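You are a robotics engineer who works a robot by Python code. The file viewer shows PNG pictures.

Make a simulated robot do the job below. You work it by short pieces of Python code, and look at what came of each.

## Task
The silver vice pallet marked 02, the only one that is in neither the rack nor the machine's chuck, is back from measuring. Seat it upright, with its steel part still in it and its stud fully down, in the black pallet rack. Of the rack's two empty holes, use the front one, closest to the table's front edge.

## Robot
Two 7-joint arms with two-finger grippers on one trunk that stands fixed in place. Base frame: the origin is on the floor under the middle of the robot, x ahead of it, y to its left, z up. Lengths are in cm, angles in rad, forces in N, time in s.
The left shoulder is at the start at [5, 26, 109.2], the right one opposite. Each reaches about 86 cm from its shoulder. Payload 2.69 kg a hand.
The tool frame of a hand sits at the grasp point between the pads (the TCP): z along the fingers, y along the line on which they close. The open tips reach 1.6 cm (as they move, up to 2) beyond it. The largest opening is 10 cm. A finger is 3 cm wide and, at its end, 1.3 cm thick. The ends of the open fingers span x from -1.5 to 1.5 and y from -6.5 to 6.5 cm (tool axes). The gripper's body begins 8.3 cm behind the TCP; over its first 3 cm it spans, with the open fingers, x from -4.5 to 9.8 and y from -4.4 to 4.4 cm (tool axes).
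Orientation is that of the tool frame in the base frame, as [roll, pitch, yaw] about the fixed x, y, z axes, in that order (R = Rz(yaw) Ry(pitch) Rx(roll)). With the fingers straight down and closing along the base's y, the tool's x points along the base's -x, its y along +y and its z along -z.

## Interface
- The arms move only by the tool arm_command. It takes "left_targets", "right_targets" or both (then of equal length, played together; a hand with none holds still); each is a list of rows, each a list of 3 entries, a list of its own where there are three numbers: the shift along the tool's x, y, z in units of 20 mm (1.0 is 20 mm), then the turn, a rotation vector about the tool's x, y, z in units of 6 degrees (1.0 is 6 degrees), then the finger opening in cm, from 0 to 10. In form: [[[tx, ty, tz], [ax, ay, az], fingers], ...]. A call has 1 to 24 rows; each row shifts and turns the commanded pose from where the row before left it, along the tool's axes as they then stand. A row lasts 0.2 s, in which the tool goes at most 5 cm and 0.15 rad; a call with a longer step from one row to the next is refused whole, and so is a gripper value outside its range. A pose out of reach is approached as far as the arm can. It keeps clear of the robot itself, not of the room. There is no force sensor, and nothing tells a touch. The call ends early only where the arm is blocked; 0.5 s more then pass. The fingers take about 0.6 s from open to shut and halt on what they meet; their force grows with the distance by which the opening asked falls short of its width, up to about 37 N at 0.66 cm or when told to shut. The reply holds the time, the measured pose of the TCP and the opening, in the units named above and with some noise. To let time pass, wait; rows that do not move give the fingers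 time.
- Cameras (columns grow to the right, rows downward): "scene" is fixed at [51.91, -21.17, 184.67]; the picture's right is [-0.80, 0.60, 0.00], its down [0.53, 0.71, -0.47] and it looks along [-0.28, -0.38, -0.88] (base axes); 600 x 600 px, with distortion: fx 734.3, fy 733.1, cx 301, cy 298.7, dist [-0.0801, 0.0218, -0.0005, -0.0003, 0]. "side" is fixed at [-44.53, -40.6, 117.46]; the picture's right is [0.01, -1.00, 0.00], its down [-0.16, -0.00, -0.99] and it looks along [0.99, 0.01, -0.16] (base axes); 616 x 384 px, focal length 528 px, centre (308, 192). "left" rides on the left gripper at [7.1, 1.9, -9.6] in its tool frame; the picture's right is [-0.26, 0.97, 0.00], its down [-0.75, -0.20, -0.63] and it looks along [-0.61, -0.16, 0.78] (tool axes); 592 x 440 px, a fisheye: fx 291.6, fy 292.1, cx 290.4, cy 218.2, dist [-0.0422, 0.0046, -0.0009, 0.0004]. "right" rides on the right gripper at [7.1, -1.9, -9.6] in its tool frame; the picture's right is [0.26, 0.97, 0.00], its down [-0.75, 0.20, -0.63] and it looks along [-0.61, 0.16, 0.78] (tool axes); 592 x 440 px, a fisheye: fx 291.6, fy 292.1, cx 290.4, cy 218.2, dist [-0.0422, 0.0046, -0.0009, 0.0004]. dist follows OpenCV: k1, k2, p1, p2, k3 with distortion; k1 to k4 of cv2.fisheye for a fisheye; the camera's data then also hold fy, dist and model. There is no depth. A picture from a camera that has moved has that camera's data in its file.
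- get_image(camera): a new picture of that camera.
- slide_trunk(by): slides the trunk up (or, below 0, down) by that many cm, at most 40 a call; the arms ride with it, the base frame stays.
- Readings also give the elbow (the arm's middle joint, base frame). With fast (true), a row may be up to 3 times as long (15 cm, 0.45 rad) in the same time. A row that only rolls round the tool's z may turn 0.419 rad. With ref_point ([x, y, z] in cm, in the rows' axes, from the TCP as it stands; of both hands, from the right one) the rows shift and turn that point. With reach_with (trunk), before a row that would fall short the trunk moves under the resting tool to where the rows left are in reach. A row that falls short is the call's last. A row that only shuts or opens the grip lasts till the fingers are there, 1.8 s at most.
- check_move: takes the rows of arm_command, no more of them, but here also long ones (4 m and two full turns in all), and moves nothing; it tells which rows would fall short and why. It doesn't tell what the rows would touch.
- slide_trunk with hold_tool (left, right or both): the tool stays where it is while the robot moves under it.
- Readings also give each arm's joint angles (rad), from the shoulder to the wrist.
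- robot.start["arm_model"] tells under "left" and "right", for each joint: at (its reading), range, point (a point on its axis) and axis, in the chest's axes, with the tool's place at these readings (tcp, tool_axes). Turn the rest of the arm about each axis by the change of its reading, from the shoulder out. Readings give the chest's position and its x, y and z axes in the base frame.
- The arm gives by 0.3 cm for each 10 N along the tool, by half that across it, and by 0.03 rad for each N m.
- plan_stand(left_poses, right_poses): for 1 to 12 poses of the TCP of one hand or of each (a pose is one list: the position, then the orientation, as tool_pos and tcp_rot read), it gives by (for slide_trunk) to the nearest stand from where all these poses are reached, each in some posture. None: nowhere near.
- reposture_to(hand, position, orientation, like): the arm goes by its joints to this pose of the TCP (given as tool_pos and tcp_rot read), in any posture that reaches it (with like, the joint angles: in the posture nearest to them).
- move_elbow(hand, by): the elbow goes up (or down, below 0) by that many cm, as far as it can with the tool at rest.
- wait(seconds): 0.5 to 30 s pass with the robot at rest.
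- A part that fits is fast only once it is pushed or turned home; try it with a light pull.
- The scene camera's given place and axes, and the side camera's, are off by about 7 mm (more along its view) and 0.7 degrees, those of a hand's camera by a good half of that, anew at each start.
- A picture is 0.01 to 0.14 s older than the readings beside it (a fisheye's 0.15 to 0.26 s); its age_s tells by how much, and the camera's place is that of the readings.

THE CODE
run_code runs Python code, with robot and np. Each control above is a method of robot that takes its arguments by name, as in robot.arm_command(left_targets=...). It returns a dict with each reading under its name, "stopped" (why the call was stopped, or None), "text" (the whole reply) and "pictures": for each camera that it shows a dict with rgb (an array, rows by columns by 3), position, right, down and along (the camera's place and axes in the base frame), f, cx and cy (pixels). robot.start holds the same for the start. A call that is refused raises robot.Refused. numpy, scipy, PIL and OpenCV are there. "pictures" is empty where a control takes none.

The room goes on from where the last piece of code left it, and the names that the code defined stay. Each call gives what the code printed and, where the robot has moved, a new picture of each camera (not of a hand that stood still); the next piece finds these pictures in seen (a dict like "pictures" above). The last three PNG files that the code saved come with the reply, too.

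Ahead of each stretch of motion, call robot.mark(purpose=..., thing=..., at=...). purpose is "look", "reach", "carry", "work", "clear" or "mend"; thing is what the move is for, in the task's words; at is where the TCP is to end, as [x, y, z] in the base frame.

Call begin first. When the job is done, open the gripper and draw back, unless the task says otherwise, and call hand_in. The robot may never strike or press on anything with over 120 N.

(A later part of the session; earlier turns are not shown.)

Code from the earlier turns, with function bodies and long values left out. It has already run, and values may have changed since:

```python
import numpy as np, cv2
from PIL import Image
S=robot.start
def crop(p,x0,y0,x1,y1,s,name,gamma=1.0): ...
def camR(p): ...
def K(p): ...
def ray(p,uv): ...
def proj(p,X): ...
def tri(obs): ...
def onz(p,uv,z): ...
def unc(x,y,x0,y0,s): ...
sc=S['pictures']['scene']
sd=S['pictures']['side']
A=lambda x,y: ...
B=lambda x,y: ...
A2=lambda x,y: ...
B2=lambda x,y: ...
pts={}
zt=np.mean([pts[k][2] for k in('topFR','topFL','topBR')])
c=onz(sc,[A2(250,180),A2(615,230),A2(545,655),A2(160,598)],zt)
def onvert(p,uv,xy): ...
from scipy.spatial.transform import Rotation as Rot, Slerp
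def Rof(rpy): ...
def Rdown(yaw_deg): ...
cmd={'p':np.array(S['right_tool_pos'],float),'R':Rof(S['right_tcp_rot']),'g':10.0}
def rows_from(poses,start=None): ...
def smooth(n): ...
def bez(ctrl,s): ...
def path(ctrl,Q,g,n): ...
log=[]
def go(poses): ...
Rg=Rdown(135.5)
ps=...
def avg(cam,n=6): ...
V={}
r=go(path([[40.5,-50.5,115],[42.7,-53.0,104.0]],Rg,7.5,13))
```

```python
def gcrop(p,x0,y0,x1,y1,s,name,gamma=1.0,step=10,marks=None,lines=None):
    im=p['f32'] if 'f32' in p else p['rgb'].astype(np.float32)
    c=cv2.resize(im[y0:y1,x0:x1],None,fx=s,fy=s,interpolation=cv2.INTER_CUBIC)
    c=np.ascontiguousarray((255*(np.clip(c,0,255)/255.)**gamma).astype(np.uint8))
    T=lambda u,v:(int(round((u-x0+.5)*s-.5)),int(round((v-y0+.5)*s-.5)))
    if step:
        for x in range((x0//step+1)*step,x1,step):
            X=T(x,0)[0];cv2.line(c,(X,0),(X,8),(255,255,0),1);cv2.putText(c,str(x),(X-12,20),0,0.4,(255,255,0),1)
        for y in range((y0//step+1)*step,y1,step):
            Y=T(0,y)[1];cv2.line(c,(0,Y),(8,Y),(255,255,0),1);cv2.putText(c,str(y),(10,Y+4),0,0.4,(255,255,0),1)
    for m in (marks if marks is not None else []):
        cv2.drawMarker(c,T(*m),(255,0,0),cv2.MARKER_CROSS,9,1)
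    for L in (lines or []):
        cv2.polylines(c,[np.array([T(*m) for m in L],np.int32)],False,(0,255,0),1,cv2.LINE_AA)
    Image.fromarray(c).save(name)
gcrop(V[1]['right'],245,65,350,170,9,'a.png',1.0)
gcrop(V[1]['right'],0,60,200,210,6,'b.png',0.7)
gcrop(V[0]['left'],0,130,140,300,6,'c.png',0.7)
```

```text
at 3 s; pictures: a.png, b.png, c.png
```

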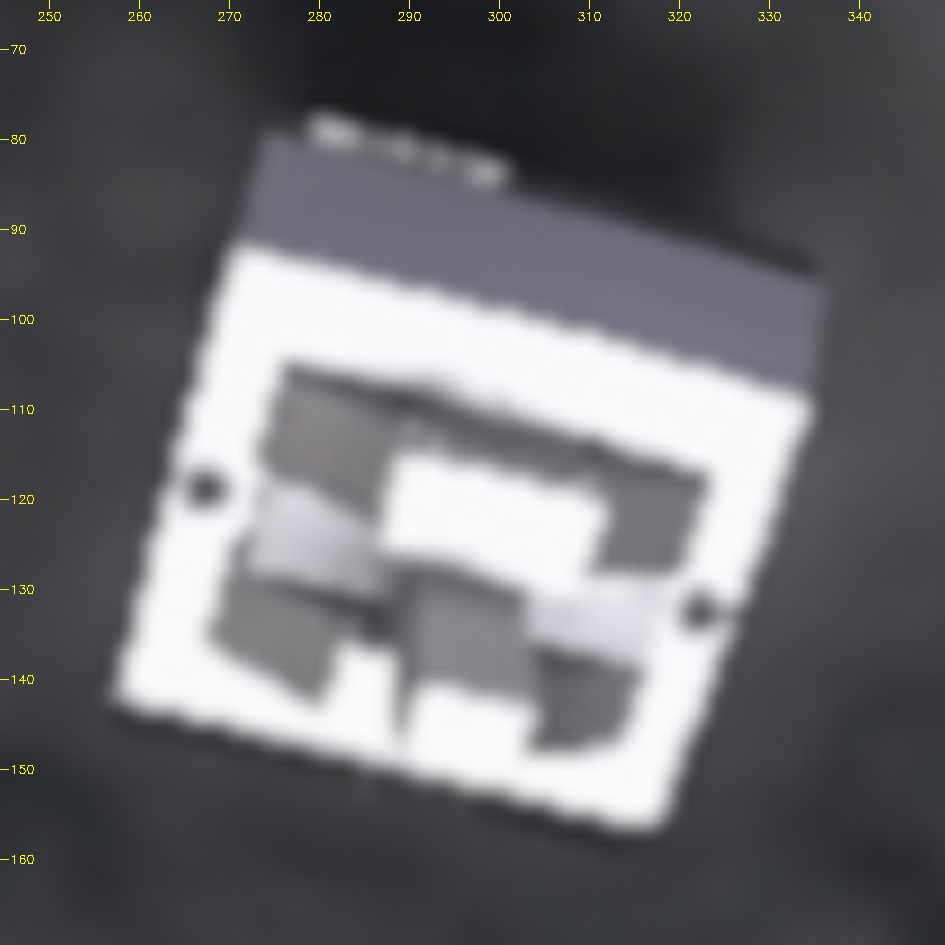

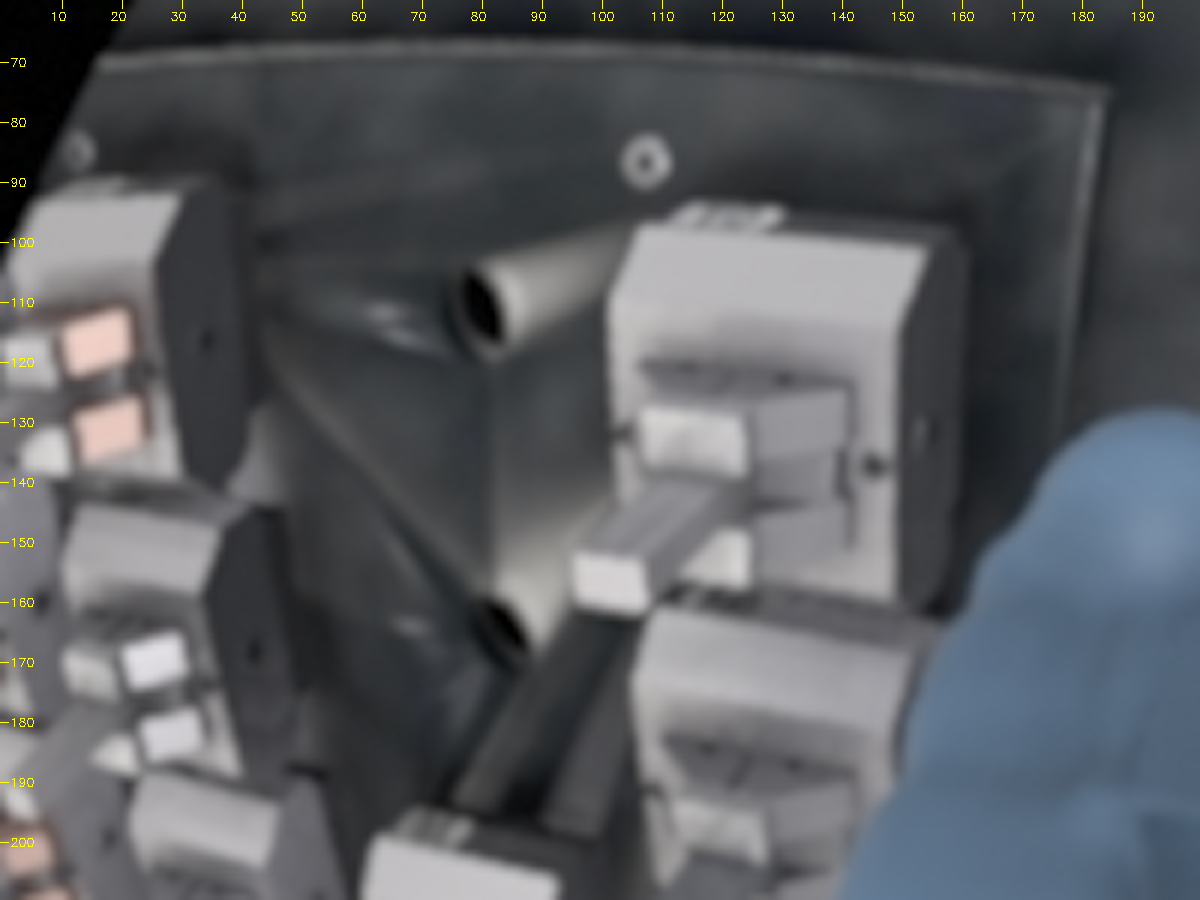

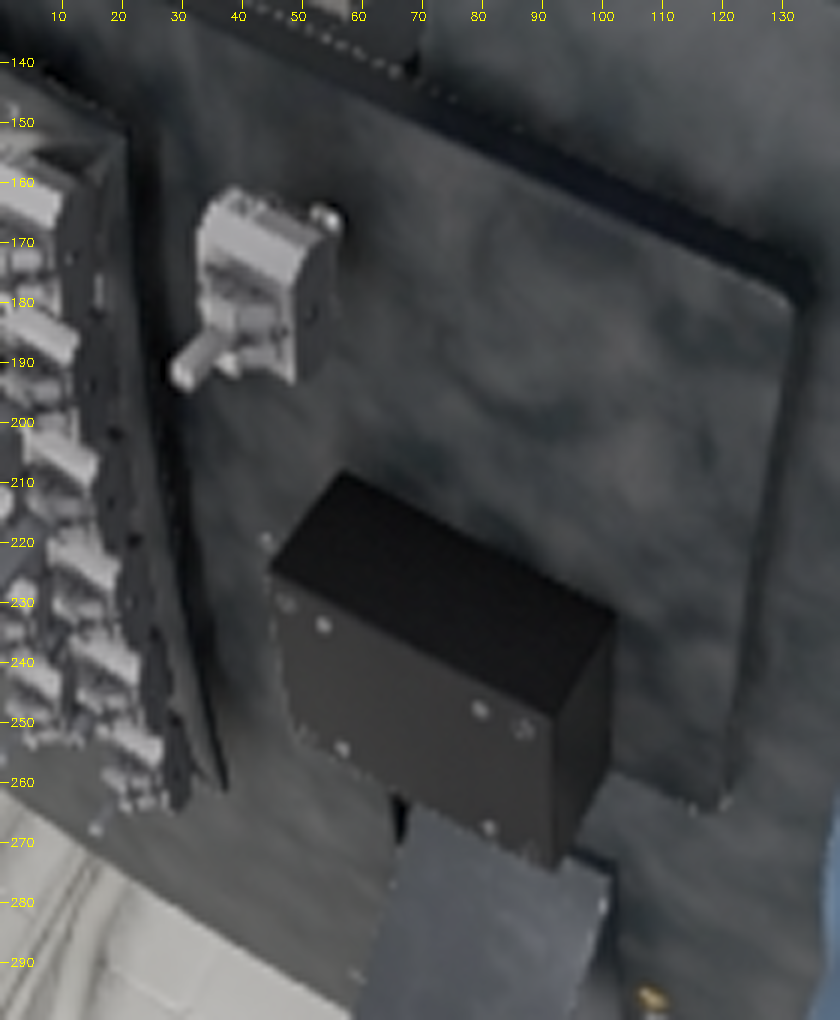

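```python
from scipy.optimize import least_squares
def gray(p): return (p['f32'] if 'f32' in p else p['rgb'].astype(np.float32)).mean(2)
def cen(p,uv,rad=4,sign=1,fr=0.35):
    g=gray(p)*sign;u,v=uv
    for it in range(4):
        x0,y0=int(round(u))-rad-2,int(round(v))-rad-2
        x0=max(x0,0);y0=max(y0,0)
        w=g[y0:y0+2*rad+5,x0:x0+2*rad+5];yy,xx=np.mgrid[y0:y0+w.shape[0],x0:x0+w.shape[1]]
        d=np.hypot(xx-u,yy-v);bg=np.median(w[(d>rad)&(d<=rad+1.5)]);m=d<=rad
        ww=np.clip(w-bg-fr*(w[m].max()-bg),0,None)*m
        u,v=(ww*xx).sum()/ww.sum(),(ww*yy).sum()/ww.sum()
    return np.array([u,v])
O=[]
def ob(name,k,cam,uv,rad=0,sign=1,sig=0.4):
    q=cen(V[k][cam],uv,rad,sign) if rad else np.array(uv,float)
    if rad and np.linalg.norm(q-uv)>1.5: print('moved',name,k,cam,uv,q)
    O.append((name,k,cam,q,sig))
ob('T1',0,'scene',(212.2,390),4);ob('T1',0,'side',(422.4,279.9),3);ob('T1',0,'right',(135.3,122.8),4);ob('T1',1,'right',(227.5,107.3),6)
ob('R1',0,'scene',(235,309),4);ob('R1',0,'side',(483.4,284.6),0,sig=1);ob('R1',0,'right',(94,72.8),4);ob('R1',1,'right',(107.3,86.3),6)
ob('R2',0,'scene',(254,219.5),3);ob('R2',0,'side',(596.3,313.5),0,sig=.7);ob('R2',1,'right',(12.5,84.6),0,sig=1)
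ob('T2',0,'scene',(88,378),4);ob('T2',0,'right',(87.8,176.2),3);ob('T2',1,'right',(212.5,243),4);ob('T2',0,'left',(44,219.5),0,sig=.7)
ob('T3',0,'scene',(45,373),4);ob('T3',0,'right',(75.8,191.3),3);ob('T3',1,'right',(210.7,273.7),4)
ob('B1',0,'scene',(105,427),3);ob('B1',1,'right',(289.7,260),4);ob('B1',0,'left',(53.6,233.7),3);ob('B1',0,'side',(417,224.3),3)
ob('B2',0,'scene',(89,487),3);ob('B2',1,'right',(359.5,272),4);ob('B2',0,'left',(79.6,247.8),3);ob('B2',0,'side',(384.6,218),3)
ob('B3',0,'scene',(47,419),3);ob('B3',1,'right',(272,302),3);ob('B3',0,'left',(56.7,254.4),3)
ob('B4',0,'scene',(29,477.5),3);ob('B4',1,'right',(333,311),3);ob('B4',0,'left',(81.2,267.5),3);ob('B4',0,'side',(407.4,212),3)
ob('H1',0,'scene',A(502,273),0,sig=.5);ob('H1',0,'side',B(718,382),0,sig=.7);ob('H1',1,'right',(80.3,110.7),0,sig=.8);ob('H1',0,'right',(73.8,67.8),0,sig=.8)
ob('H2',0,'scene',A(290,246),0,sig=.5);ob('H2',0,'side',B(787,344),0,sig=.7)
ob('RC',0,'scene',A(595,652),0,sig=.7);ob('RC',0,'side',B(379,346),0,sig=.7);ob('RC',1,'right',(183.5,75),0,sig=.8);ob('RC',0,'left',(20.5,151),0,sig=.8)
C1=lambda x,y:unc(x,y,245,65,9)
ob('dR',0,'scene',A2(430,228));ob('dR',1,'right',C1(205,489))
ob('dL',0,'scene',A2(352,597));ob('dL',1,'right',C1(699,612))
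for n,a,b,c_ in [('topFR',(615,230),(400,458),(234,243)),('topFL',(545,655),(125,397),(815,400)),('chFR',(705,270),(358,540),(266,130)),('chFL',(630,692),(92,468),(826,278)),('topBR',(250,180),None,(112,706)),('topBL',(160,598),None,(660,833))]:
    ob(n,0,'scene',A2(*a),sig=.7);ob(n,1,'right',C1(*c_),sig=.8)
    if b: ob(n,0,'side',B2(*b),sig=.7)
ob('part',0,'scene',A2(352,295));ob('part',0,'side',B2(350,148));ob('part',0,'left',(30.2,192),sig=.7)
D1=lambda x,y:unc(x,y,0,60,6)
ob('p01',0,'scene',A(419,388));ob('p01',0,'side',B(531,162));ob('p01',1,'right',D1(610,582),sig=.6)
ob('d01L',0,'scene',A(421,523));ob('d01L',1,'right',D1(875,465),sig=.6)
ob('d01R',0,'scene',A(449,387));ob('d01R',1,'right',D1(622,434),sig=.8)
CAMS=['scene','side','right','left']
def corr(p,e):
    q=dict(p);R=camR(p);q['position']=p['position']+R.T@e[:3]
    R2=Rot.from_rotvec(e[3:]).as_matrix()@R;q['right'],q['down'],q['along']=R2;return q
def BA(extra=None,verbose=True):
    names=sorted({o[0] for o in O});names=[n for n in names if sum(o[0]==n for o in O)>1]
    X0=np.array([tri([(V[k][c],uv) for m,k,c,uv,s in O if m==n])[0] for n in names])
    hk=sorted({o[1] for o in O if o[2]=='right'})
    def unpack(x):
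        E={c:x[6*i:6*i+6] for i,c in enumerate(CAMS)};F={k:x[24+6*i:30+6*i] for i,k in enumerate(hk)}
        return E,F,dict(zip(names,x[24+6*len(hk):].reshape(-1,3)))
    groups={}
    for o in O:
        if o[0] in names: groups.setdefault((o[1],o[2]),[]).append(o)
    def res(x,show=False):
        E,F,P=unpack(x);r=[]
        for (k,c),os in groups.items():
            p=corr(V[k][c],E[c]+(F[k] if c=='right' else 0))
            d=proj(p,[P[o[0]] for o in os]).reshape(-1,2)-np.array([o[3] for o in os])
            if show: print(k,c,'rms %.2f'%np.sqrt((d**2).mean()),[(o[0],np.round(e,1).tolist()) for o,e in zip(os,d) if np.abs(e).max()>0.9])
            r.append((d/np.array([o[4] for o in os])[:,None]).ravel())
        for c in CAMS:
            s=1 if c in('scene','side') else .55
            r+= [E[c][:3]/(0.5*s),E[c][3:]/np.radians(0.5*s)]
        for k in hk: r+=[F[k][:3]/0.03,F[k][3:]/0.001]
        if extra: r.append(extra(E,F,P))
        return np.concatenate(r)
    sol=least_squares(res,np.r_[np.zeros(24+6*len(hk)),X0.ravel()],loss='soft_l1',f_scale=2.0,x_scale='jac')
    E,F,P=unpack(sol.x);cov=np.linalg.inv(sol.jac.T@sol.jac);sE,sF,sP=unpack(np.sqrt(np.diag(cov)))
    if verbose:
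        res(sol.x,True)
        for c in CAMS: print(c,E[c][:3],np.degrees(E[c][3:]),'+-',sE[c][:3],np.degrees(sE[c][3:]))
        for n in names: print(n,P[n],sP[n])
    return E,F,P
E,F,P=BA()
```

```text
0 scene rms 0.21 []
0 side rms 0.48 [('T1', [0.9, -0.1]), ('H1', [-1.1, 1.3])]
0 right rms 0.27 []
1 right rms 0.26 []
0 left rms 0.17 []
scene [-0.23  0.32  0.56] [-0.06  0.18 -0.27] +- [0.37 0.38 0.41] [0.21 0.21 0.2 ]
side [-0.16  0.07 -0.45] [ 0.37  0.34 -0.04] +- [0.33 0.36 0.4 ] [0.21 0.21 0.3 ]
right [-0.25  0.16 -0.03] [ 0.09 -0.07  0.07] +- [0.16 0.18 0.2 ] [0.19 0.17 0.17]
left [ 0.04 -0.1  -0.16] [ 0.02  0.16 -0.12] +- [0.24 0.22 0.24] [0.21 0.21 0.21]
B1 [ 54.91 -60.22  93.91] [0.19 0.18 0.29]
B2 [ 60.42 -54.69  93.89] [0.21 0.19 0.29]
B3 [ 60.44 -65.75  93.91] [0.22 0.22 0.31]
B4 [ 65.94 -60.23  93.93] [0.24 0.21 0.3 ]
H1 [ 30.38 -70.68  90.19] [0.15 0.18 0.3 ]
H2 [ 34.91 -75.19  90.3 ] [0.17 0.2  0.3 ]
R1 [ 31.03 -65.81  90.32] [0.14 0.15 0.28]
R2 [ 19.96 -76.84  90.38] [0.17 0.19 0.29]
RC [ 35.16 -59.22  90.09] [0.16 0.16 0.29]
T1 [ 40.21 -58.49  87.73] [0.15 0.15 0.29]
T2 [ 53.33 -70.69  87.67] [0.2  0.23 0.34]
T3 [ 58.01 -75.03  87.76] [0.22 0.27 0.36]
chFL [ 42.74 -49.31  92.41] [0.17 0.15 0.29]
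chFR [ 39.41 -52.72  92.38] [0.16 0.15 0.29]
d01L [ 37.34 -63.77  93.47] [0.15 0.22 0.37]
d01R [ 34.42 -66.69  93.75] [0.16 0.25 0.4 ]
dL [ 44.62 -51.57  93.35] [0.16 0.15 0.29]
dR [ 41.64 -54.55  93.41] [0.16 0.15 0.31]
p01 [ 35.89 -65.2   97.46] [0.15 0.16 0.26]
part [ 43.13 -53.06  97.07] [0.16 0.15 0.26]
topBL [ 46.29 -52.79  93.45] [0.18 0.16 0.33]
topBR [ 42.91 -56.23  93.45] [0.17 0.18 0.38]
topFL [ 43.35 -49.87  93.33] [0.17 0.15 0.29]
topFR [ 39.98 -53.3   93.35] [0.16 0.15 0.29]
at 3 s; pictures: none, as the robot has not moved
```

```python
gcrop(V[1]['side'],350,100,435,205,10,'a.png',0.8)
gcrop(V[0]['side'],45,15,145,115,10,'b.png',0.8)
def capfit(p,uv,r0):
    im=p['f32'];b=im[...,2]
    c=np.array(uv,float)
    for it in range(3):
        pts=[]
        for a in np.linspace(0,2*np.pi,60,endpoint=False):
            rr=np.linspace(0.45*r0,1.45*r0,80);xs=c[0]+rr*np.cos(a);ys=c[1]+rr*np.sin(a)
            v=cv2.remap(b,xs[None].astype(np.float32),ys[None].astype(np.float32),cv2.INTER_CUBIC)[0]
            g=np.gradient(cv2.GaussianBlur(v[None],(0,0),2)[0]);i=np.argmax(g);pts.append((xs[i],ys[i]))
        el=cv2.fitEllipse(np.array(pts,np.float32));c=np.array(el[0])
    pts=np.array(pts)
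    return pts,el
caps={}
for cam,k,L in [('right',1,[((166.5,346),20),((428,366.5),14)]),('left',0,[((161.5,370),14),((421.5,345.5),20)])]:
    for uv,r0 in L:
        pts_,el=capfit(V[k][cam],uv,r0);caps[(cam,uv[0]>300)]=pts_;print(cam,el)
gcrop(V[1]['right'],120,300,480,410,3,'c.png',0.8,step=0,marks=list(caps[('right',False)][::3])+list(caps[('right',True)][::3]))
```

```text
right ((165.7548065185547, 348.5143737792969), (41.79472732543945, 46.23811340332031), 20.16510581970215)
right ((427.8807067871094, 367.0817565917969), (25.36869239807129, 30.952924728393555), 153.89524841308594)
left ((161.54698181152344, 370.0944519042969), (26.150354385375977, 31.791017532348633), 28.368833541870117)
left ((421.45184326171875, 346.4023742675781), (40.00575256347656, 42.050933837890625), 56.83981704711914)
at 3 s; pictures: a.png, b.png, c.png
```

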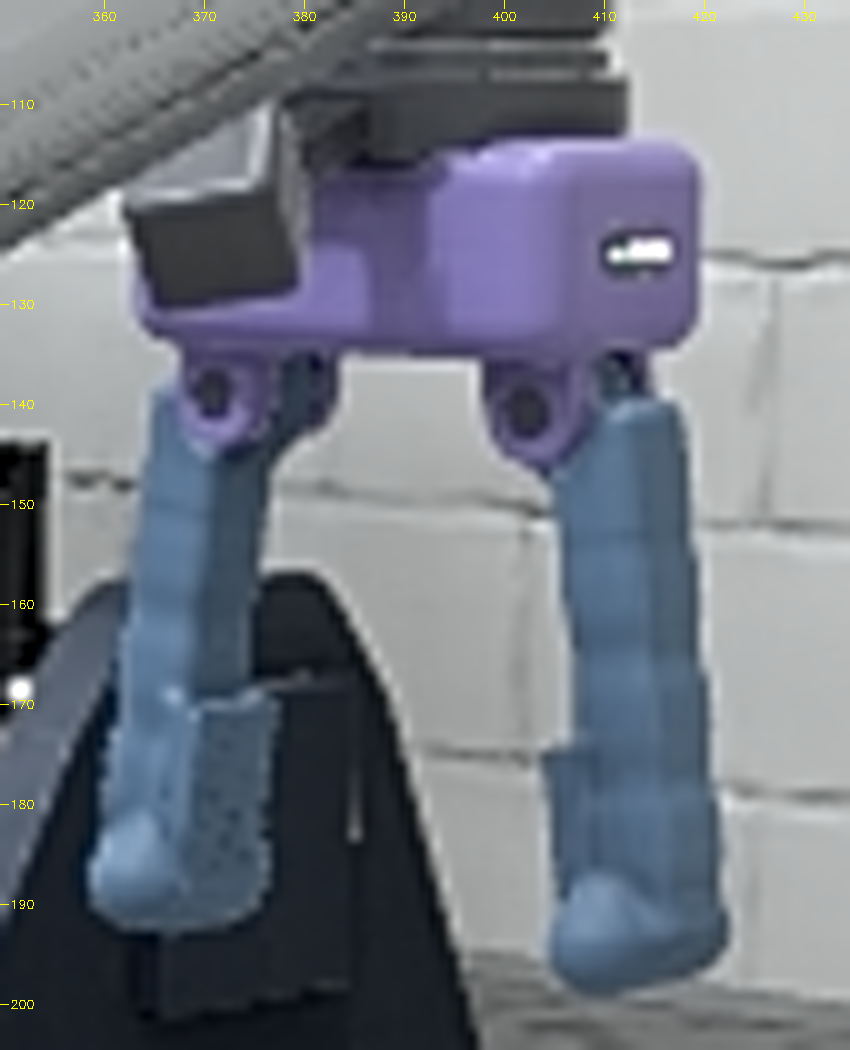

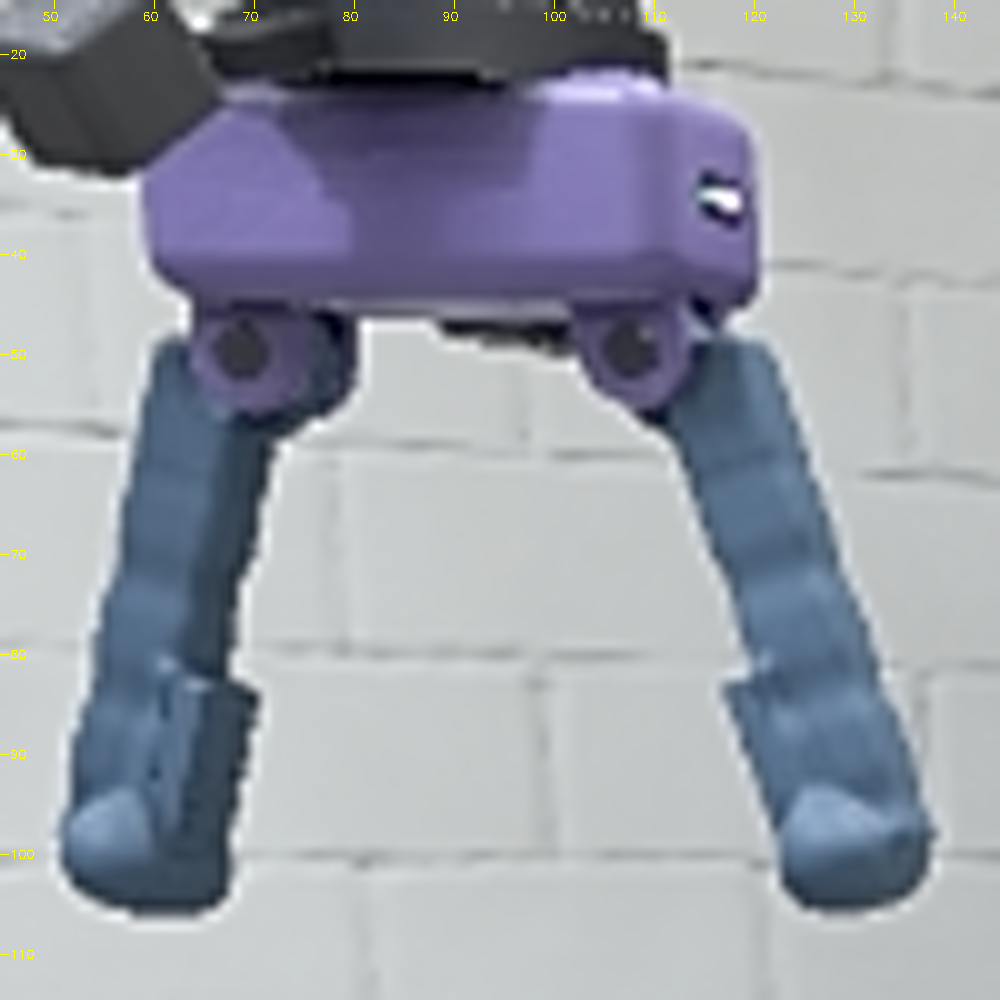

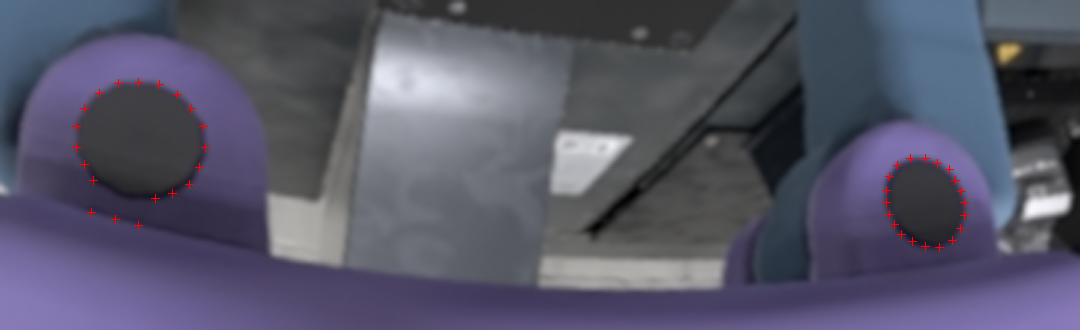

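```python
def toolpose(k,h):
    r=V[k]['r'];return np.array(r[h+'_tool_pos'],float),Rof(r[h+'_tcp_rot'])
TO=[] # (name, ysign, hand, k, cam, uv, sig)
TO+=[('cap',-1,'right',1,'right',(166.5,346.0),.7),('cap',1,'right',1,'right',(428,366.8),.7),
     ('cap',-1,'left',0,'left',(161.5,370.1),.7),('cap',1,'left',0,'left',(421.5,345.7),.7),
     ('cap',1,'left',0,'side',(68.9,49.3),.4),('cap',-1,'left',0,'side',(107.5,49.3),.4),
     ('cap',1,'right',1,'side',(370.7,138.7),.4),('cap',-1,'right',1,'side',(402.1,140.3),.4)]
NOM={'right':np.array([7.1,-1.9,-9.6]),'left':np.array([7.1,1.9,-9.6])}
for k in (0,1):
    p,R=toolpose(k,'right');print(R.T@(V[k]['right']['position']-p),(camR(V[k]['right'])@R).round(4).tolist())
def BA(extra=None,verbose=True,show=None):
    names=sorted({o[0] for o in O});names=[n for n in names if sum(o[0]==n for o in O)>1]
    X0=np.array([tri([(V[k][c],uv) for m,k,c,uv,s in O if m==n])[0] for n in names])
    tn=sorted({o[0] for o in TO});T0=np.array([TINIT[n] for n in tn])
    hk=sorted({o[1] for o in O if o[2]=='right'})
    def unpack(x):
        E={c:x[6*i:6*i+6] for i,c in enumerate(CAMS)};F={k:x[24+6*i:30+6*i] for i,k in enumerate(hk)}
        return E,F,dict(zip(names+tn,x[24+6*len(hk):].reshape(-1,3)))
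    groups={}
    for o in O:
        if o[0] in names: groups.setdefault((o[1],o[2]),[]).append(o)
    def res(x,pr=False):
        E,F,P=unpack(x);r=[]
        for (k,c),os in groups.items():
            p=corr(V[k][c],E[c]+(F[k] if c=='right' else 0))
            d=proj(p,[P[o[0]] for o in os]).reshape(-1,2)-np.array([o[3] for o in os])
            if pr: print(k,c,'rms %.2f'%np.sqrt((d**2).mean()),[(o[0],np.round(e,1).tolist()) for o,e in zip(os,d) if np.abs(e).max()>0.9])
            r.append((d/np.array([o[4] for o in os])[:,None]).ravel())
        for n,s,h,k,c,uv,sig in TO:
            p,R=toolpose(k,h);d=proj(corr(V[k][c],E[c]),p+R@(P[n]*[1,s,1]))-uv;r.append(d/sig)
            if pr and np.abs(d).max()>0.6: print('tool',n,s,h,k,c,d)
        for c in CAMS:
            s=1 if c in('scene','side') else .55
            r+= [E[c][:3]/(0.45*s),E[c][3:]/np.radians(0.45*s)]
        for k in hk: r+=[F[k][:3]/0.03,F[k][3:]/0.001]
        if extra: r.append(extra(E,F,P))
        return np.concatenate(r)
    sol=least_squares(res,np.r_[np.zeros(24+6*len(hk)),X0.ravel(),T0.ravel()],loss='soft_l1',f_scale=2.0,x_scale='jac')
    E,F,P=unpack(sol.x);cov=np.linalg.inv(sol.jac.T@sol.jac);sE,sF,sP=unpack(np.sqrt(np.diag(cov)))
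    if verbose:
        res(sol.x,True)
        for c in CAMS: print(c,E[c][:3],np.degrees(E[c][3:]),'+-',sE[c][:3],np.degrees(sE[c][3:]))
        for n in (show or names+tn): print(n,P[n],sP[n])
    return E,F,P
TINIT={'cap':[2,3.2,-7.5]}
def flat(E,F,P):
    r=[]
    for grp,s in [(['T1','T2','T3'],.03),(['R1','R2'],.03),(['H1','H2'],.03),(['B1','B2','B3','B4'],.03),(['dL','dR','topFL','topFR','topBL','topBR'],.05),(['d01L','d01R'],.03)]:
        z=np.array([P[n][2] for n in grp]);r+=list((z-z.mean())/s)
    return np.array(r)
E,F,P=BA(flat)
ctr=np.mean([P[n] for n in['dL','dR','topFL','topFR','topBL','topBR']],0);print('centre',ctr)
for a,b in[('dL','dR'),('topFL','topFR'),('topBL','topBR'),('chFL','chFR'),('R1','R2'),('d01L','d01R'),('topFL','topBL'),('topFR','topBR'),('H1','H2')]:
    d=P[a]-P[b];print(a,b,np.linalg.norm(d).round(2),np.degrees(np.arctan2(d[1],d[0])).round(1))
```

```text
[ 7.12 -1.74 -9.53] [[0.2577, 0.9662, -0.0002], [-0.7516, 0.2003, -0.6285], [-0.6072, 0.1621, 0.7778]]
[ 7.25 -1.85 -9.65] [[0.2591, 0.9658, 0.0006], [-0.75, 0.2016, -0.63], [-0.6086, 0.1628, 0.7766]]
0 scene rms 0.22 []
0 side rms 0.46 [('T1', [1.1, -0.1]), ('H1', [-1.4, 1.0])]
0 right rms 0.28 []
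1 right rms 0.29 [('H1', [-1.0, 0.7])]
0 left rms 0.16 []
scene [-0.19  0.3   0.5 ] [-0.03  0.18 -0.24] +- [0.33 0.31 0.31] [0.18 0.19 0.17]
side [-0.29  0.07 -1.1 ] [ 0.36  0.34 -0.2 ] +- [0.29 0.27 0.14] [0.16 0.18 0.06]
right [-0.3   0.08  0.02] [ 0.1  -0.15  0.01] +- [0.04 0.14 0.16] [0.13 0.14 0.12]
left [ 0.08 -0.11 -0.25] [-0.02  0.07 -0.15] +- [0.05 0.14 0.16] [0.16 0.1  0.13]
B1 [ 54.91 -60.22  93.81] [0.13 0.14 0.21]
B2 [ 60.42 -54.67  93.81] [0.15 0.13 0.21]
B3 [ 60.45 -65.76  93.81] [0.15 0.17 0.21]
B4 [ 65.97 -60.23  93.81] [0.17 0.16 0.21]
H1 [ 30.34 -70.72  90.04] [0.11 0.15 0.21]
H2 [ 34.87 -75.3   90.05] [0.12 0.16 0.21]
R1 [ 30.99 -65.84  90.15] [0.09 0.12 0.2 ]
R2 [ 19.87 -76.96  90.14] [0.12 0.14 0.2 ]
RC [ 35.13 -59.22  89.95] [0.11 0.12 0.22]
T1 [ 40.2  -58.5   87.57] [0.1  0.12 0.22]
T2 [ 53.33 -70.69  87.57] [0.13 0.17 0.22]
T3 [ 58.04 -75.08  87.57] [0.14 0.2  0.22]
chFL [ 42.72 -49.29  92.31] [0.12 0.1  0.23]
chFR [ 39.38 -52.7   92.28] [0.11 0.11 0.22]
d01L [ 37.32 -63.73  93.43] [0.1  0.17 0.28]
d01R [ 34.36 -66.83  93.44] [0.1  0.18 0.28]
dL [ 44.6  -51.56  93.26] [0.11 0.1  0.21]
dR [ 41.63 -54.55  93.27] [0.1  0.1  0.21]
p01 [ 35.86 -65.24  97.33] [0.09 0.12 0.19]
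part [ 43.11 -53.03  97.  ] [0.11 0.11 0.2 ]
topBL [ 46.29 -52.79  93.27] [0.12 0.12 0.21]
topBR [ 42.9  -56.25  93.27] [0.11 0.12 0.21]
topFL [ 43.32 -49.85  93.26] [0.12 0.1  0.21]
topFR [ 39.95 -53.29  93.26] [0.11 0.11 0.21]
cap [ 1.31  3.2  -7.34] [0.14 0.04 0.17]
centre [ 43.12 -53.05  93.26]
dL dR 4.22 45.2
topFL topFR 4.81 45.6
topBL topBR 4.84 45.6
chFL chFR 4.78 45.6
R1 R2 15.73 45.0
d01L d01R 4.28 46.3
topFL topBL 4.18 135.2
topFR topBR 4.18 134.9
H1 H2 6.45 134.7
at 3 s; pictures: none, as the robot has not moved
```

```python
def mountR(h):
    a=np.radians(15 if h=='right' else -15);t=np.radians(39)
    rt=np.array([np.sin(a),np.cos(a),0]);f=np.array([-np.cos(a),np.sin(a),0])
    return np.array([rt,f*np.cos(t)+[0,0,-np.sin(t)],f*np.sin(t)+[0,0,np.cos(t)]])
TP={}
def fixcam(k,h='right'):
    r=V[k]['r'];c=V[k][h]
    if 'raw' not in c: c['raw']={a:np.array(c[a]) for a in('position','right','down','along')}
    R1=Rof(r[h+'_tcp_rot']);R2=camR(c['raw']).T@mountR(h)
    R=Rot.from_matrix([R1,R2]).mean(weights=[.35,.65]).as_matrix()
    p1=np.array(r[h+'_tool_pos'],float);p2=c['raw']['position']-R@NOM[h]
    p=.85*p1+.15*p2;TP[(k,h)]=(p,R)
    print(k,h,'cam-vs-tcp',p2-p1,np.degrees(Rot.from_matrix(R2@R1.T).as_rotvec()))
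    c['position']=p+R@NOM[h];c['right'],c['down'],c['along']=mountR(h)@R.T
def toolpose(k,h): return TP[(k,h)]
fixcam(0);fixcam(0,'left');fixcam(1)
E,F,P=BA(flat,show=['cap','H1','R1','T1','dL','dR','part'])
ctr=np.mean([P[n] for n in['dL','dR','topFL','topFR','topBL','topBR']],0);print('centre',ctr)
# finger geometry from the side picture, in tool axes
sd1=corr(V[1]['side'],E['side']);p,R=toolpose(1,'right')
def onplane(c,uv,p0,n):
    d=ray(c,uv);return c['position']+d*((p0-c['position'])@n)/(d@n)
for n,uv,x in [('pad top inner -y',(404,174.5),1.3),('tip -y',(410,199),.8),('ball -y',(409.8,193.5),.8),('outer -y',(422.5,192),-1.3),('outer hi -y',(420.5,170),-1.3),('ball +y',(363.3,186.8),.8),('tip +y',(366,192.5),.3),('pad top +y',(369,169.7),1.3),('pad top +y far',(377,169),-1.3)]:
    print(n,R.T@(onplane(sd1,uv,p+R@[x,0,0],R[:,0])-p))
```

```text
0 right cam-vs-tcp [-0.02  0.16 -0.08] [-0.01  0.06 -0.07]
0 left cam-vs-tcp [ 0.08 -0.11 -0.02] [-0.01 -0.04 -0.07]
1 right cam-vs-tcp [-0.06  0.14  0.06] [-0.05 -0.03  0.02]
0 scene rms 0.22 []
0 side rms 0.46 [('T1', [1.1, -0.1]), ('H1', [-1.4, 1.0])]
0 right rms 0.27 []
1 right rms 0.29 [('H1', [-1.1, 0.7])]
0 left rms 0.17 []
scene [-0.22  0.26  0.47] [-0.    0.22 -0.22] +- [0.33 0.31 0.31] [0.17 0.19 0.18]
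side [-0.23  0.11 -1.03] [ 0.34  0.35 -0.18] +- [0.29 0.27 0.14] [0.16 0.18 0.06]
right [-0.25  0.08 -0.02] [ 0.14 -0.22  0.02] +- [0.04 0.13 0.15] [0.13 0.14 0.12]
left [ 0.02  0.02 -0.1 ] [-0.    0.1  -0.16] +- [0.05 0.13 0.15] [0.16 0.1  0.13]
cap [ 1.21  3.2  -7.31] [0.14 0.04 0.17]
H1 [ 30.43 -70.78  90.01] [0.11 0.15 0.2 ]
R1 [ 31.08 -65.91  90.11] [0.09 0.12 0.19]
T1 [ 40.29 -58.55  87.55] [0.1  0.12 0.21]
dL [ 44.68 -51.6   93.23] [0.11 0.1  0.2 ]
dR [ 41.71 -54.6   93.24] [0.1 0.1 0.2]
part [ 43.2  -53.08  96.98] [0.11 0.11 0.19]
centre [ 43.2  -53.09  93.23]
pad top inner -y [ 1.3  -3.8  -1.83]
tip -y [ 0.8  -4.72  2.15]
ball -y [ 0.8  -4.66  1.25]
outer -y [-1.3  -5.68  1.15]
outer hi -y [-1.3  -5.19 -2.43]
ball +y [0.8  5.04 1.22]
tip +y [0.3  4.83 2.28]
pad top +y [ 1.3   3.41 -1.98]
pad top +y far [-1.3   3.72 -1.82]
at 3 s; pictures: none, as the robot has not moved
```

```python
Rg2=Rot.from_rotvec(np.radians([0.2,0.1,0.0])).as_matrix()@Rdown(135.4)
robot.mark(purpose='reach',thing='silver vice pallet 02',at=[43.2,-53.1,93.25])
r=go(path([[43.2,-53.08,100],[43.2,-53.08,96],[43.2,-53.08,93.3]],Rg2,6.8,9))
V[2]={c:avg(c) for c in('scene','side','right')}; V[2]['r']=r; fixcam(2)
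gcrop(V[2]['right'],120,60,480,360,3,'a.png',0.9,step=20)
gcrop(V[2]['side'],350,195,435,290,10,'b.png',0.8)
```

```text
stopped None
t: 5.3
left_tool_pos: [44.41, -3.2, 118.73]
left_tcp_rot: [-3.141, 0.0, -3.138]
left_opening: 9.99
left_joint angles: [2.082, -0.005, -1.342, 1.105, -1.18, 1.976, -1.888]
left_elbow: [33.65, 24.21, 125.92]
right_tool_pos: [43.04, -53.16, 93.31]
right_tcp_rot: [3.14, -0.005, 2.366]
right_opening: 6.81
right_joint angles: [-0.393, 1.991, 0.178, 1.649, -1.185, 1.312, -2.218]
right_elbow: [11.97, -55.83, 121.23]
right joints allow a turn about the tool's z of: [5.585, -0.698]
trunk travel left (down, up): [-15.0, 17.3]
chest position: [0.03, 0.06, 109.29]
chest axes: [[1.0, 0.0, 0.0001], [0.0, 1.0, 0.0001], [-0.0001, -0.0001, 1.0]]
pos err [-0.16 -0.08  0.01] rot err deg [0.07 0.04 0.16]
2 right cam-vs-tcp [-0.06  0.1  -0.03] [-0.03  0.02 -0.03]
at 5 s; pictures: scene, right, side, a.png, b.png
```

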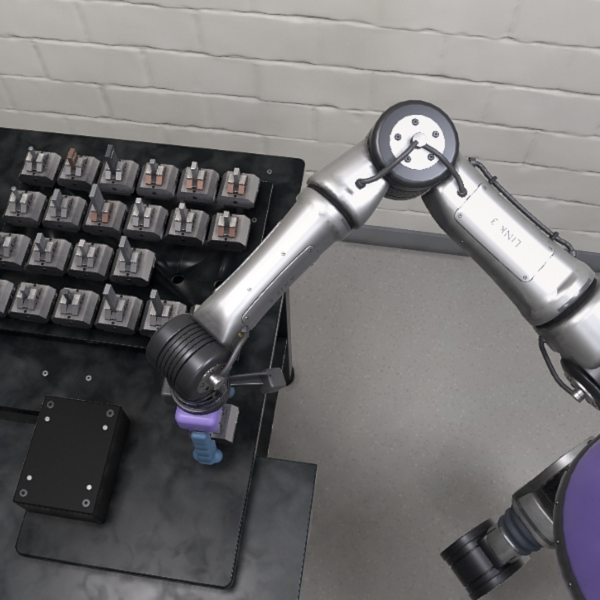

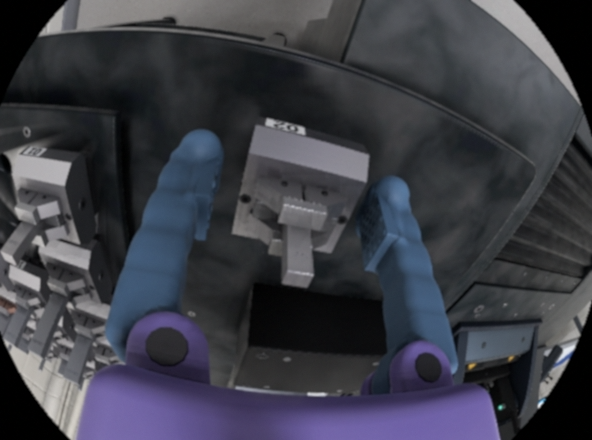

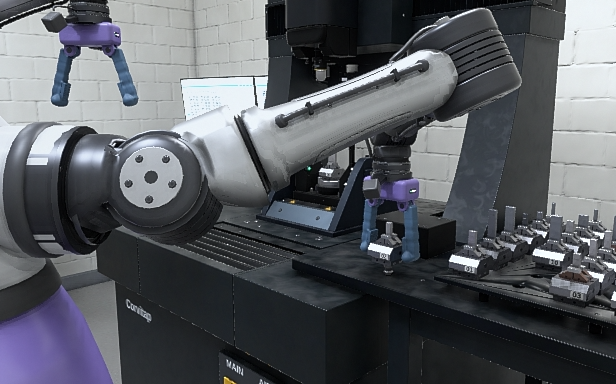

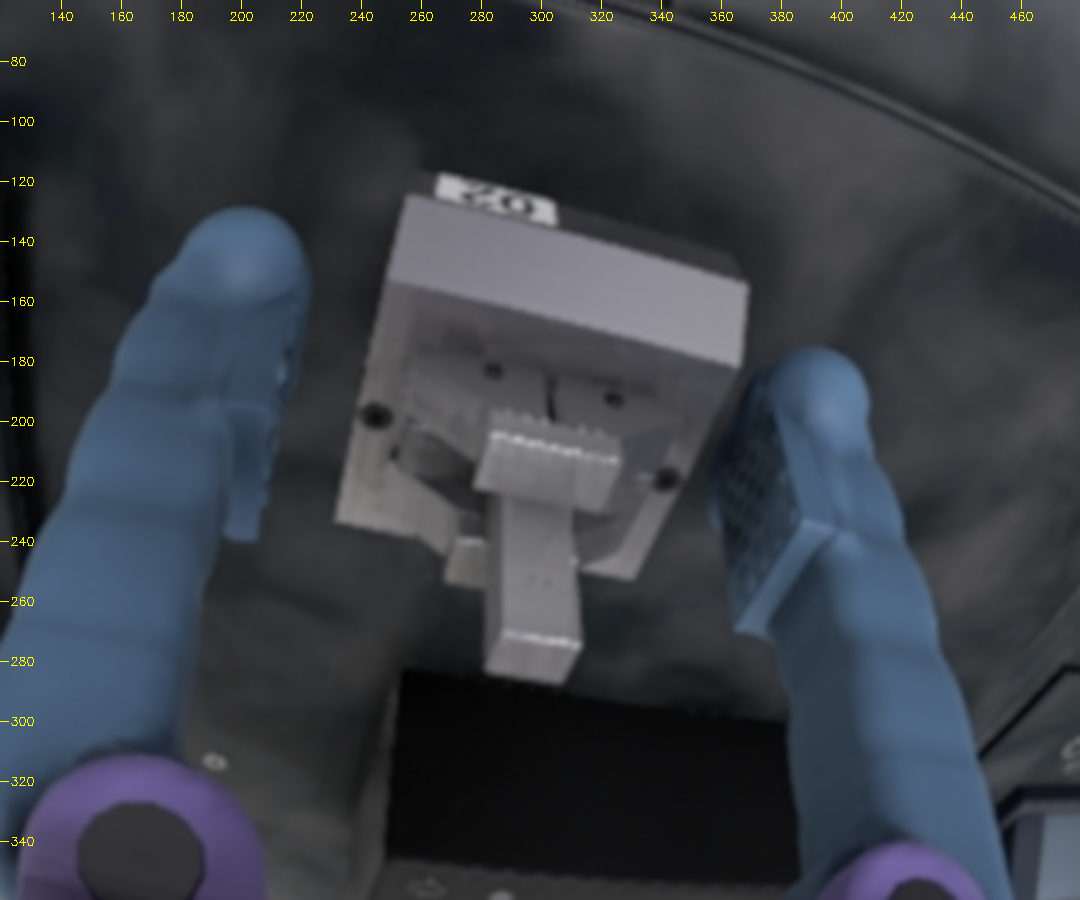

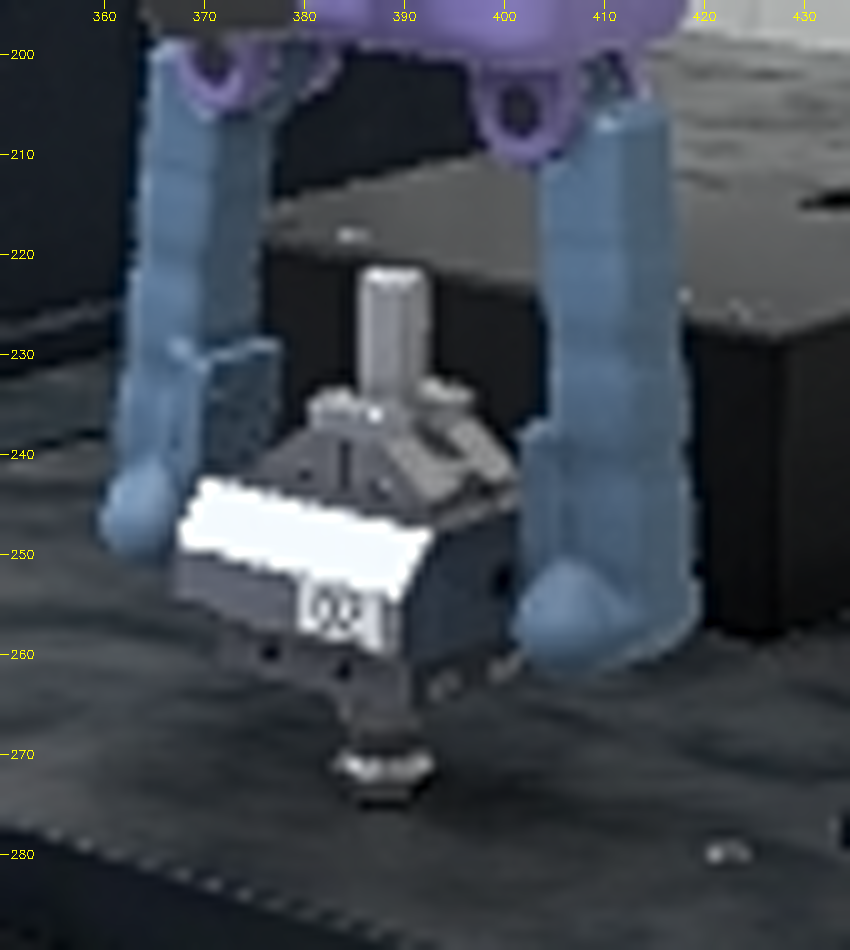

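```python
G=lambda x,y:unc(x,y,120,60,3)
ob('dR',2,'right',G(377,416),7,-1);ob('dL',2,'right',G(665,480),6,-1,sig=.6)
for n,uv in[('chFR',(406,195)),('chFL',(750,285)),('topFR',(386,279)),('topFL',(742,367)),('topBR',(334,521)),('topBL',(634,580))]: ob(n,2,'right',G(*uv),sig=.7)
ob('R1',2,'right',(27,131),6);ob('T2',2,'right',(191,313.5),5);ob('B1',2,'right',(286.5,359),5);ob('RC',2,'right',(116,111),sig=1.5)
TO+=[('cap',1,'right',2,'side',(371.0,200.6),.5),('cap',-1,'right',2,'side',(401.5,205.3),.4)]
TINIT.update({'padF2':[1.3,3.3,-1.8],'padB2':[-1.3,3.3,-1.8]})
TO+=[('padF2',-1,'right',2,'right',G(270,405),1.),('padF2',1,'right',2,'right',G(802,522),1.),('padB2',-1,'right',2,'right',G(258,540),1.),('padB2',1,'right',2,'right',G(733,631),1.)]
def flat2(E,F,P): return np.r_[flat(E,F,P),(P['padF2'][0]+P['padB2'][0])/.03,(P['padF2'][1:]-P['padB2'][1:])/.03]
E,F,P=BA(flat2,show=['cap','padF2','padB2','H1','R1','T1','dL','dR','part','d01L','d01R'])
ctr=np.mean([P[n] for n in['dL','dR','topFL','topFR','topBL','topBR']],0);print('centre',ctr)
p,R=toolpose(2,'right');print('in tool',R.T@(ctr-p))
for n in['dL','dR','topFL','topFR','topBL','topBR','chFL','chFR']: print(n,R.T@(P[n]-p))
gcrop(V[2]['right'],0,90,140,300,5,'a.png',0.8)
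gcrop(V[2]['right'],180,110,410,300,5,'b.png',0.8)
```

```text
0 scene rms 0.22 []
0 side rms 0.49 [('T1', [1.1, -0.2]), ('H1', [-1.4, 1.0])]
0 right rms 0.27 []
1 right rms 0.33 [('H1', [-1.2, 0.7])]
0 left rms 0.14 []
2 right rms 0.30 [('RC', [-0.7, 1.1])]
scene [-0.25  0.39  0.71] [-0.12  0.17 -0.16] +- [0.32 0.31 0.29] [0.17 0.19 0.16]
side [-0.12  0.04 -0.95] [ 0.36  0.41 -0.11] +- [0.27 0.26 0.12] [0.15 0.17 0.05]
right [-0.25  0.06 -0.06] [ 0.07 -0.22  0.11] +- [0.03 0.12 0.14] [0.11 0.11 0.11]
left [ 0.03 -0.01 -0.13] [-0.04  0.2  -0.18] +- [0.03 0.12 0.14] [0.16 0.08 0.13]
cap [ 1.23  3.21 -7.32] [0.07 0.03 0.17]
padF2 [ 1.08  3.33 -1.76] [0.03 0.04 0.19]
padB2 [-1.08  3.33 -1.76] [0.03 0.04 0.19]
H1 [ 30.36 -70.73  90.16] [0.1  0.11 0.19]
R1 [ 31.   -65.86  90.29] [0.08 0.08 0.18]
T1 [ 40.17 -58.53  87.7 ] [0.08 0.07 0.19]
dL [ 44.56 -51.6   93.31] [0.09 0.06 0.18]
dR [ 41.59 -54.61  93.31] [0.08 0.06 0.19]
part [ 43.09 -53.07  97.07] [0.09 0.07 0.18]
d01L [ 37.32 -63.74  93.54] [0.08 0.14 0.27]
d01R [ 34.37 -66.84  93.54] [0.09 0.15 0.27]
centre [ 43.08 -53.1   93.31]
in tool [-0.    0.07 -0.  ]
dL [-0.01  2.18 -0.  ]
dR [-0.   -2.05 -0.  ]
topFL [2.07 2.48 0.01]
topFR [ 2.08 -2.31  0.  ]
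topBL [-2.08  2.46 -0.  ]
topBR [-2.08 -2.36 -0.01]
chFL [2.89 2.47 0.9 ]
chFR [ 2.87 -2.32  0.92]
at 5 s; pictures: a.png, b.png
```

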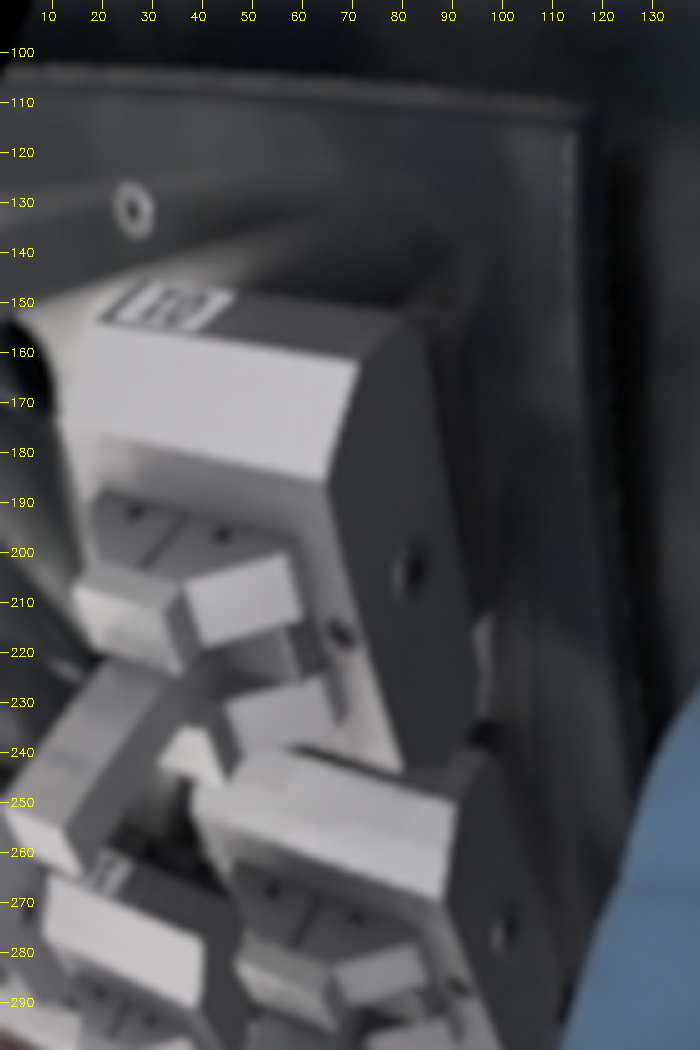

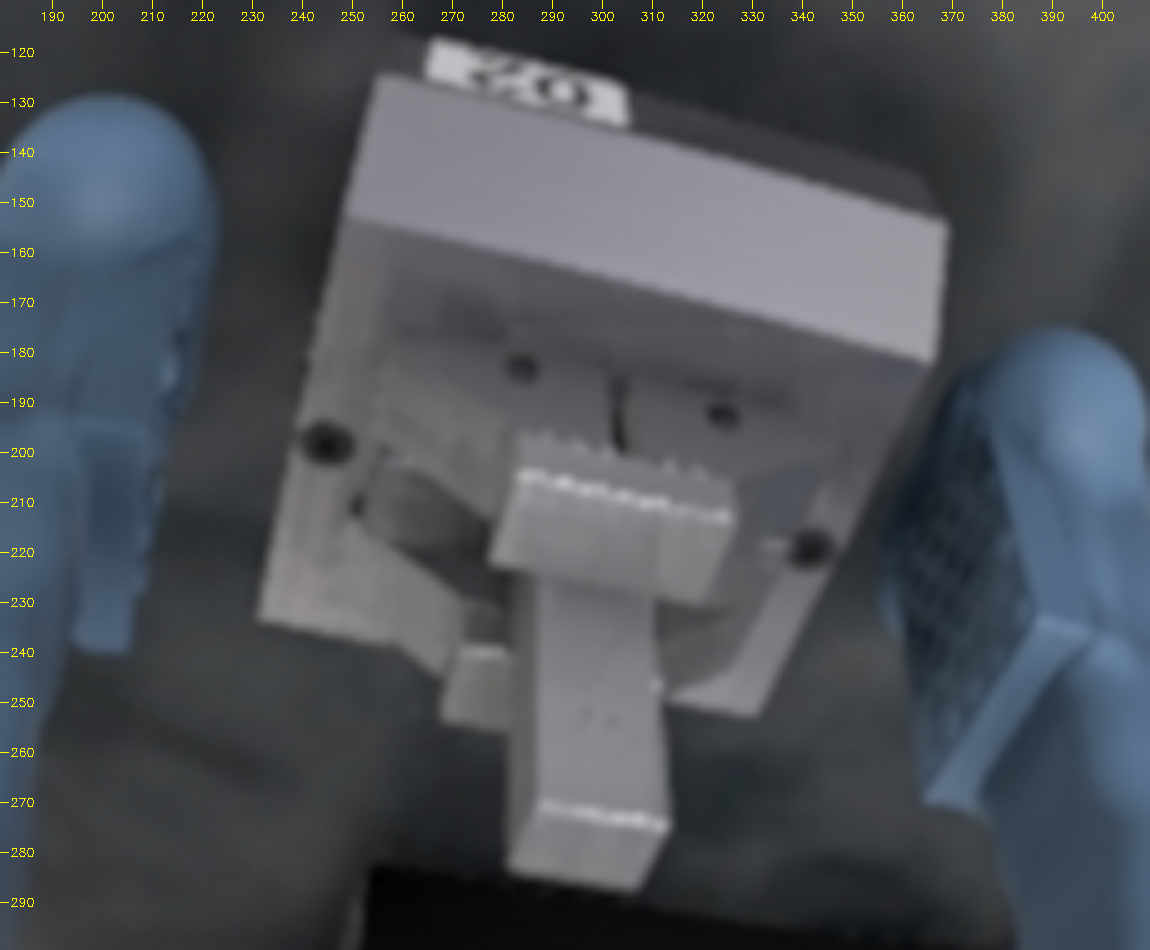

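```python
robot.mark(purpose='reach',thing='silver vice pallet 02',at=[43.1,-53.1,93.3])
r=go([(cmd['p'],cmd['R'],g) for g in (5.6,4.9,3.8,3.8)])
V[3]={c:avg(c) for c in('scene','side','right')}; V[3]['r']=r; fixcam(3)
gcrop(V[3]['right'],180,110,410,300,5,'a.png',0.8)
gcrop(V[3]['side'],350,195,435,290,10,'b.png',0.8)
```

```text
stopped None
t: 7.1
left_tool_pos: [44.42, -3.19, 118.72]
left_tcp_rot: [-3.141, 0.0, -3.138]
left_opening: 9.99
left_joint angles: [2.082, -0.005, -1.342, 1.105, -1.18, 1.976, -1.888]
left_elbow: [33.65, 24.21, 125.92]
right_tool_pos: [43.06, -53.14, 93.32]
right_tcp_rot: [3.14, -0.005, 2.366]
right_opening: 4.74
right_joint angles: [-0.393, 1.991, 0.178, 1.649, -1.185, 1.312, -2.218]
right_elbow: [11.97, -55.83, 121.23]
right joints allow a turn about the tool's z of: [5.585, -0.698]
trunk travel left (down, up): [-15.0, 17.3]
chest position: [0.04, 0.08, 109.29]
chest axes: [[1.0, 0.0, 0.0], [0.0, 1.0, -0.0001], [0.0, 0.0001, 1.0]]
pos err [-0.14 -0.06  0.02] rot err deg [0.07 0.04 0.16]
3 right cam-vs-tcp [-0.06  0.1  -0.03] [-0.03  0.01 -0.03]
at 7 s; pictures: scene, right, side, a.png, b.png
```

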